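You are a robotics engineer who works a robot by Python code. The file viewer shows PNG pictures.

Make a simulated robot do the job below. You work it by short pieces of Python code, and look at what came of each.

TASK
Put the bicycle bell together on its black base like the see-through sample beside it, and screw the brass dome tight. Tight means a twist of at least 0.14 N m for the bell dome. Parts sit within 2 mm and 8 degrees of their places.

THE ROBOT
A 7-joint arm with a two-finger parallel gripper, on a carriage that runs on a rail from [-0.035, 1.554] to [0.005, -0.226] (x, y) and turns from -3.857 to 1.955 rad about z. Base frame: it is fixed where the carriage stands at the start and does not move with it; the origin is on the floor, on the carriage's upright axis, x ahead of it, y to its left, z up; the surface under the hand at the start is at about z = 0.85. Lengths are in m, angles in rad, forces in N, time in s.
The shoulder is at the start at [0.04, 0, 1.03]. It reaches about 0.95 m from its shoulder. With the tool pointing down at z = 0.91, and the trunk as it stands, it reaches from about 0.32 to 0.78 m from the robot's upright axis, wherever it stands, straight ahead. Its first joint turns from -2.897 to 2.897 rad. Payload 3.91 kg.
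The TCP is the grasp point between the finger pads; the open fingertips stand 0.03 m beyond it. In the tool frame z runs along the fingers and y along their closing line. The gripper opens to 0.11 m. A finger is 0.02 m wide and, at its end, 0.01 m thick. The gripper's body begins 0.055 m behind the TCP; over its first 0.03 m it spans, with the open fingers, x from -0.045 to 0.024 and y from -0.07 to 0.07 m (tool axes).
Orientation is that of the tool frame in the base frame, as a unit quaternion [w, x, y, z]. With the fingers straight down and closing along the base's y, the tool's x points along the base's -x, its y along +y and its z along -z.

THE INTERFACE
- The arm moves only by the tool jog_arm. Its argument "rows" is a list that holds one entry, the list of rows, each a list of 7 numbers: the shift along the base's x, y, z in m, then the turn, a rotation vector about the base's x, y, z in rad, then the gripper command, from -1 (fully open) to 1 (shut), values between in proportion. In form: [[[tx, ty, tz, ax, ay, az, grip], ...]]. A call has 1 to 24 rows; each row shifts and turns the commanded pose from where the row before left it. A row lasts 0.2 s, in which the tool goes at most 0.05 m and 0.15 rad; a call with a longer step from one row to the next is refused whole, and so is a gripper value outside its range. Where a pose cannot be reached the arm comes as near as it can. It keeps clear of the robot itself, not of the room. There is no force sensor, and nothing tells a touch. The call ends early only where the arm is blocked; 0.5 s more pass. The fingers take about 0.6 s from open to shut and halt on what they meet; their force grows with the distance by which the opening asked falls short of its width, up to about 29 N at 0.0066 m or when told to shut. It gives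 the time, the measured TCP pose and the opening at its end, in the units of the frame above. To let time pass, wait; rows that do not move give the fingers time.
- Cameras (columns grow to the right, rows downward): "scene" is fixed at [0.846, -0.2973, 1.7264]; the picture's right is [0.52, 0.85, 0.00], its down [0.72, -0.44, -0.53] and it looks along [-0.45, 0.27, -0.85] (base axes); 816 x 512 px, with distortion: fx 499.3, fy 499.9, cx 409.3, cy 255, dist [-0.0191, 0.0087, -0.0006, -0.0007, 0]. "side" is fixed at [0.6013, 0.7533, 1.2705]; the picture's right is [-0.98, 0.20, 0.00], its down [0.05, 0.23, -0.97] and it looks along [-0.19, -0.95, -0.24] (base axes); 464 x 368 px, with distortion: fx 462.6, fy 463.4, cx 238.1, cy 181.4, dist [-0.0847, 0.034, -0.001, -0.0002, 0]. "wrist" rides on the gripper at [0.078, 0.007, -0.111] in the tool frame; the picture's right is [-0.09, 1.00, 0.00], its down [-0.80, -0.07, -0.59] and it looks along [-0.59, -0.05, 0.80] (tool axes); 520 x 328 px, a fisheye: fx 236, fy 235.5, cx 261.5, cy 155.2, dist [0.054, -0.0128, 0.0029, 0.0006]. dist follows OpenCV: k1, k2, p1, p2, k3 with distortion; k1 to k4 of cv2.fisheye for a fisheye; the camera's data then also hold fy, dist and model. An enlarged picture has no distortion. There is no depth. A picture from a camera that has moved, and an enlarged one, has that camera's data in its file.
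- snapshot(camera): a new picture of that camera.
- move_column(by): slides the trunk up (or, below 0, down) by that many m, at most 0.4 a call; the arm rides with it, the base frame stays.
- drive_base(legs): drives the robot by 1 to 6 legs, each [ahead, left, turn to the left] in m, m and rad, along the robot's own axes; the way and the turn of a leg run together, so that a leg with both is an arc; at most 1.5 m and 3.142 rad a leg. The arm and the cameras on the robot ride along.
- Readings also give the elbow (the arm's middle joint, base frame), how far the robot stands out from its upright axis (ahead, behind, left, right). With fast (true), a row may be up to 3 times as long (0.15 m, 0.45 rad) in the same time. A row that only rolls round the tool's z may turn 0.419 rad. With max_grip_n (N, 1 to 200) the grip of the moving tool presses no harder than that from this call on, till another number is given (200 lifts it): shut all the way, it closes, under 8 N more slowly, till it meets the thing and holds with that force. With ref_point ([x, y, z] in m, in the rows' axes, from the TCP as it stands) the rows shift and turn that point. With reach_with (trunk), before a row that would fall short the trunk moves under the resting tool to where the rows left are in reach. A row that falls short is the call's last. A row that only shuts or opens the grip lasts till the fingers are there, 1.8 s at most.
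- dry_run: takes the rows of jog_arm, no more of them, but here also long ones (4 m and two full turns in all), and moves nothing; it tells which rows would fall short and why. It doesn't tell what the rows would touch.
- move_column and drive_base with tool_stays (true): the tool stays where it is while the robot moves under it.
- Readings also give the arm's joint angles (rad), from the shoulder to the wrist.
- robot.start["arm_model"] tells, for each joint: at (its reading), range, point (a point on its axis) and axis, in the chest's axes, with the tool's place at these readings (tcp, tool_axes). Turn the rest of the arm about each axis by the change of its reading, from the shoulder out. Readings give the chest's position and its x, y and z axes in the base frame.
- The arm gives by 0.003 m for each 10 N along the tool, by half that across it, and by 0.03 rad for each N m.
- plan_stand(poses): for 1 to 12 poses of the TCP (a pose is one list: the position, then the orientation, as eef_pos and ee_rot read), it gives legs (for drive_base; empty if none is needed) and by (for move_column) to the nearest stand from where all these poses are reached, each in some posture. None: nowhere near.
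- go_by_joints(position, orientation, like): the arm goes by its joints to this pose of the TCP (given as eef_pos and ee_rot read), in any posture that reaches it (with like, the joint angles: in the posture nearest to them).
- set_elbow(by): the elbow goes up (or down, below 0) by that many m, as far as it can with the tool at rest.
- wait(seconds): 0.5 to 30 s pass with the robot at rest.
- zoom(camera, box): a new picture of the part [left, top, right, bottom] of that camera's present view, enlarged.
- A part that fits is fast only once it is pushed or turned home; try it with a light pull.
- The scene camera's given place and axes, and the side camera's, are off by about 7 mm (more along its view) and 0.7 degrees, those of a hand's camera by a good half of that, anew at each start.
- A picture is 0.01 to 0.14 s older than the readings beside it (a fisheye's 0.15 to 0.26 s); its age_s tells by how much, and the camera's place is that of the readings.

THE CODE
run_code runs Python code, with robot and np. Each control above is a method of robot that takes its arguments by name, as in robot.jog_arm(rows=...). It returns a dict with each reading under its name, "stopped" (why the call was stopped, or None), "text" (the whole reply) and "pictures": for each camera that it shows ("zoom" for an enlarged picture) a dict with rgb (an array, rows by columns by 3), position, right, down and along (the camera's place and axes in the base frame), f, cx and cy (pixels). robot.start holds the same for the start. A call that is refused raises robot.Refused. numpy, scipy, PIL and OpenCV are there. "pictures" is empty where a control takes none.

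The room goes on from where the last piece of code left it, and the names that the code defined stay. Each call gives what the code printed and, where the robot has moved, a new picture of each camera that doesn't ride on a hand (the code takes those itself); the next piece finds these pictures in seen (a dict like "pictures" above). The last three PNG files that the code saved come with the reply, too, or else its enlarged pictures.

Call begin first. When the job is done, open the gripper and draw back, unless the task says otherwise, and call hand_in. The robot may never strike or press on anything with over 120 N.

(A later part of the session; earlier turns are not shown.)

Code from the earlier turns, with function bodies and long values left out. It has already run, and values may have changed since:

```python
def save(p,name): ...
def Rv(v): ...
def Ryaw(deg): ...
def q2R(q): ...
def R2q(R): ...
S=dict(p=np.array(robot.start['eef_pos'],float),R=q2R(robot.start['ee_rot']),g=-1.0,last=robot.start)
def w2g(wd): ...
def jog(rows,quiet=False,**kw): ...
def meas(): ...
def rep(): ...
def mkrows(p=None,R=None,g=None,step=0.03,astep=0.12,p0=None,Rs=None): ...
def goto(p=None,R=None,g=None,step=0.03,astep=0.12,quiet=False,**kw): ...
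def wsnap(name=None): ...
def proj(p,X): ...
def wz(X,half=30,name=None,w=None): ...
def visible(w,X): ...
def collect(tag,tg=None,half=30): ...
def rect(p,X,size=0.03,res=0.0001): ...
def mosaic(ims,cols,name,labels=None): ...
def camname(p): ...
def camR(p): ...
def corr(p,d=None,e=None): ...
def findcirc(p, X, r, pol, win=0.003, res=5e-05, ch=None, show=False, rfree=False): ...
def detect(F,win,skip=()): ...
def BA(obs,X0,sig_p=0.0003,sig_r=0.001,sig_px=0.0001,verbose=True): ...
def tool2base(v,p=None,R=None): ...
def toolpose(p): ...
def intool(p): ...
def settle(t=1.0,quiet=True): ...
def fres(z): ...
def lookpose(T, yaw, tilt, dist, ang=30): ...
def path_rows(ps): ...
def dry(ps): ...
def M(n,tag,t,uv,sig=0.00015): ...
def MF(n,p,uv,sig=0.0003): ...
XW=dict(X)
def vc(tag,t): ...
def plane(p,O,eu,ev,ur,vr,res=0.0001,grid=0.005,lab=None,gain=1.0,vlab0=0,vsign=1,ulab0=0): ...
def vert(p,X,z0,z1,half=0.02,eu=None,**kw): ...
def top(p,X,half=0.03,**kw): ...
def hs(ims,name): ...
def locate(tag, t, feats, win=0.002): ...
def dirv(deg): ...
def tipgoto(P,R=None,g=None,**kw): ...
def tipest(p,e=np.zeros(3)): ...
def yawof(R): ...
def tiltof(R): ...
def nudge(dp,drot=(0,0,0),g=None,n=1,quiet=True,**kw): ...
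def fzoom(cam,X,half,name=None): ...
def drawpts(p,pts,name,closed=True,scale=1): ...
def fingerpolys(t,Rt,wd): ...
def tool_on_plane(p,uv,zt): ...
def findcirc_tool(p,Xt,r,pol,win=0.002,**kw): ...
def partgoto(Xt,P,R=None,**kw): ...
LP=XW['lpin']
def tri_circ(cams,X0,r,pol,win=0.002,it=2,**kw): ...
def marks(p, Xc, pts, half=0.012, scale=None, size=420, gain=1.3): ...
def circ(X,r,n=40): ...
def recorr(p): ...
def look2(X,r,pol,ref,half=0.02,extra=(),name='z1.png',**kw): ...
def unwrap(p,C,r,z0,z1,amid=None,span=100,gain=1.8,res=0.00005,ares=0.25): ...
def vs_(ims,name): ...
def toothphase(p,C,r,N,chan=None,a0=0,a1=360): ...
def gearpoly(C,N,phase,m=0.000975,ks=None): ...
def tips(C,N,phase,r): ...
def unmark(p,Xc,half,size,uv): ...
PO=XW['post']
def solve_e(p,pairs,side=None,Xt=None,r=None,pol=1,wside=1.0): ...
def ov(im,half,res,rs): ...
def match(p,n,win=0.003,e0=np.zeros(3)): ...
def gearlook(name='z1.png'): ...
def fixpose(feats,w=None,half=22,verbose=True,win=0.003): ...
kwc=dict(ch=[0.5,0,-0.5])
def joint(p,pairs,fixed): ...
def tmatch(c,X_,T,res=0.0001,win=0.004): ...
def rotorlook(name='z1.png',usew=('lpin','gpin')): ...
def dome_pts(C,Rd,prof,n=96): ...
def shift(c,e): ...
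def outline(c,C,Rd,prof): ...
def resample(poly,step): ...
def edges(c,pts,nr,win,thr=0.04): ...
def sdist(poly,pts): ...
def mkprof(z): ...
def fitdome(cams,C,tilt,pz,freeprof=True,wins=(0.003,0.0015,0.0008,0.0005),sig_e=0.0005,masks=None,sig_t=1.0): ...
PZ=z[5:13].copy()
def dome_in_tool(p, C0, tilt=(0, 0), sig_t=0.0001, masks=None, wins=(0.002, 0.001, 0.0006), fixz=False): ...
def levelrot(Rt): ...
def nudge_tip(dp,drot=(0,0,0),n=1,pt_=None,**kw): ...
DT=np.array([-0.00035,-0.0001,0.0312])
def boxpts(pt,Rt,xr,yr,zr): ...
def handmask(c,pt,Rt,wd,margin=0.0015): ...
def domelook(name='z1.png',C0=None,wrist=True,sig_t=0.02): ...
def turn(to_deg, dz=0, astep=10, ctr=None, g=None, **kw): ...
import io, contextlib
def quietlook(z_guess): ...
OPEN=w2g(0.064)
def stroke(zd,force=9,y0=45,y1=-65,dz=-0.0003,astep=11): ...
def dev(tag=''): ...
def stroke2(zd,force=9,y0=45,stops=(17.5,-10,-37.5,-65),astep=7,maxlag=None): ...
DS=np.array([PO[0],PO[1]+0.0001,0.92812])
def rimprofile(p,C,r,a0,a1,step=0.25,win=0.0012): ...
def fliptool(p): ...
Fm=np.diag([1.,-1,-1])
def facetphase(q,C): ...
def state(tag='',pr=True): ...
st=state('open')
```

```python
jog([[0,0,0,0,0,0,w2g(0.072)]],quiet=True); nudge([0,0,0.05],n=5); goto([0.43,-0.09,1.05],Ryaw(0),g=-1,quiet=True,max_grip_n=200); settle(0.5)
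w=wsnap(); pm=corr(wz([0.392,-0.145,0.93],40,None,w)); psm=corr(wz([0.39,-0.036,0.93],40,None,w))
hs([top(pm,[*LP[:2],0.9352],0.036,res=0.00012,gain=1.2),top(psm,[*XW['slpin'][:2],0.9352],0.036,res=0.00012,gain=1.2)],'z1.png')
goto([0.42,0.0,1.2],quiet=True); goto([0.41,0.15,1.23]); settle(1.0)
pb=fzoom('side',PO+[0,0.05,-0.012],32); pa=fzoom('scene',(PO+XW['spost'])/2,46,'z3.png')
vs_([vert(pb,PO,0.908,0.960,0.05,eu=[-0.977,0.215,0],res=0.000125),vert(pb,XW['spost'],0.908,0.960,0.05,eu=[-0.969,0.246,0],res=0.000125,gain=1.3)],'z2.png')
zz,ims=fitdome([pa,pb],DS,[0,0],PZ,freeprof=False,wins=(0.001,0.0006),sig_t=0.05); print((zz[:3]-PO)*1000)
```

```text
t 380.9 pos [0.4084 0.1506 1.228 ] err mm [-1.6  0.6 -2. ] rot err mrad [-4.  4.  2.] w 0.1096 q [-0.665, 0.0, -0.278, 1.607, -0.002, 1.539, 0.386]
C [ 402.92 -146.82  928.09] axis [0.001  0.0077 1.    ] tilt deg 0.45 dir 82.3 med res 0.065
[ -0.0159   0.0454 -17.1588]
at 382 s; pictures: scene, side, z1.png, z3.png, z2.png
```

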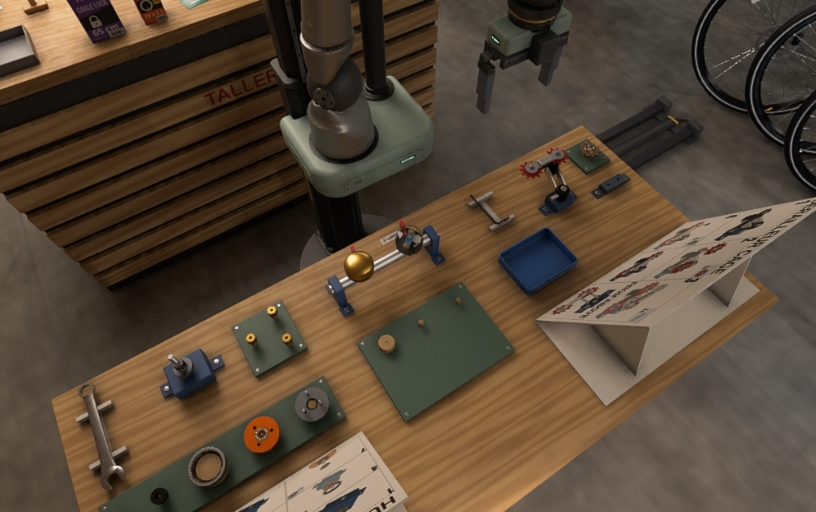

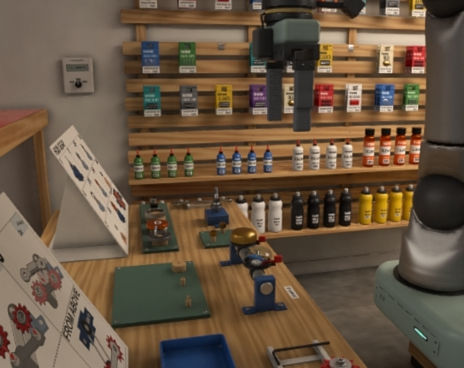

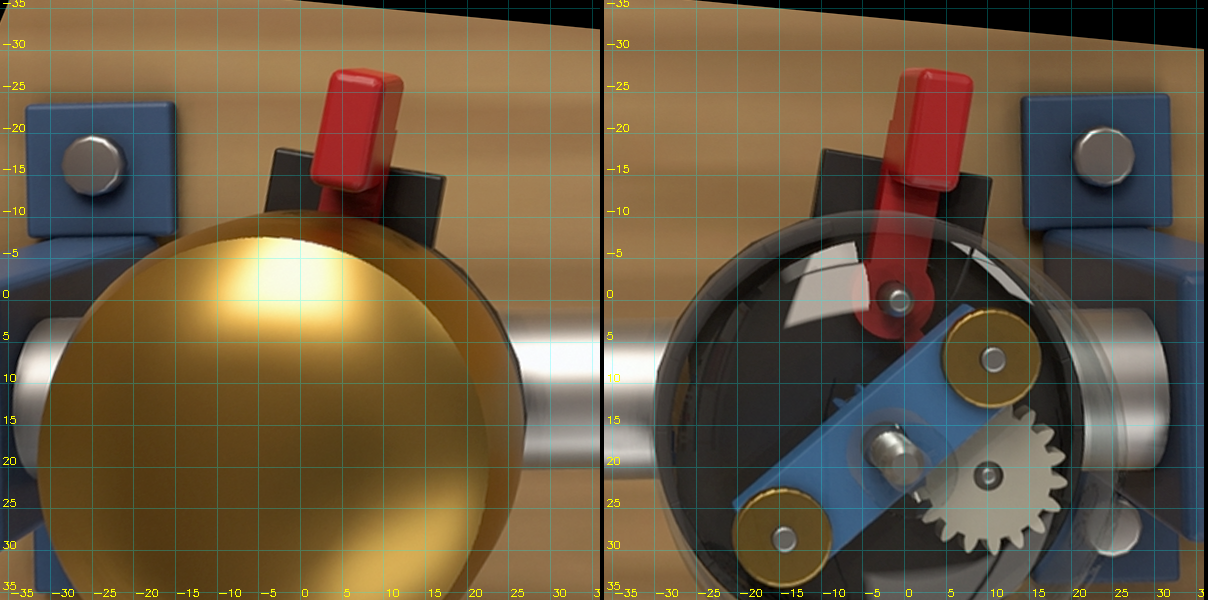

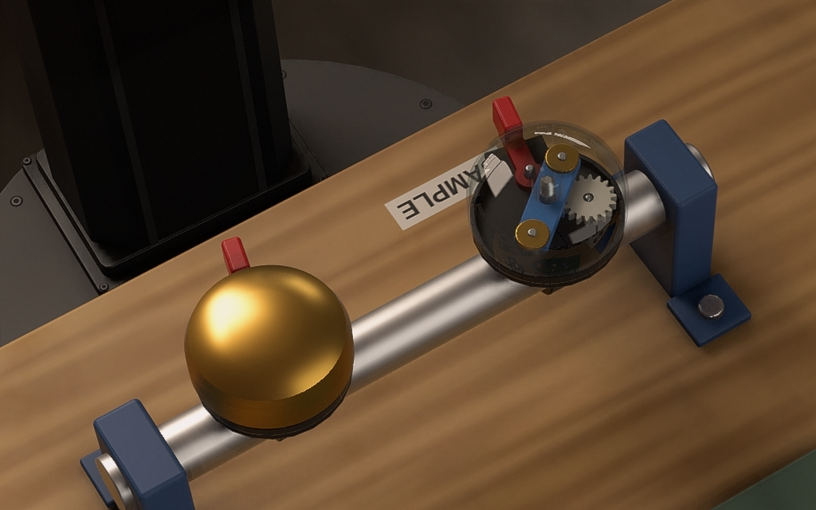

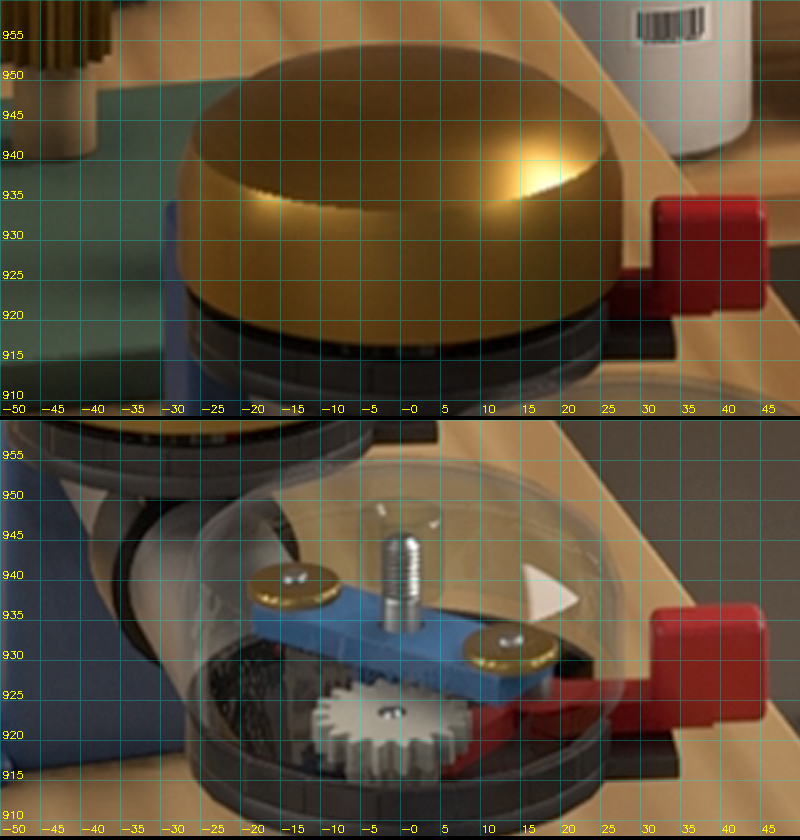

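Request:
hand_in()

```text
Handed in.
```

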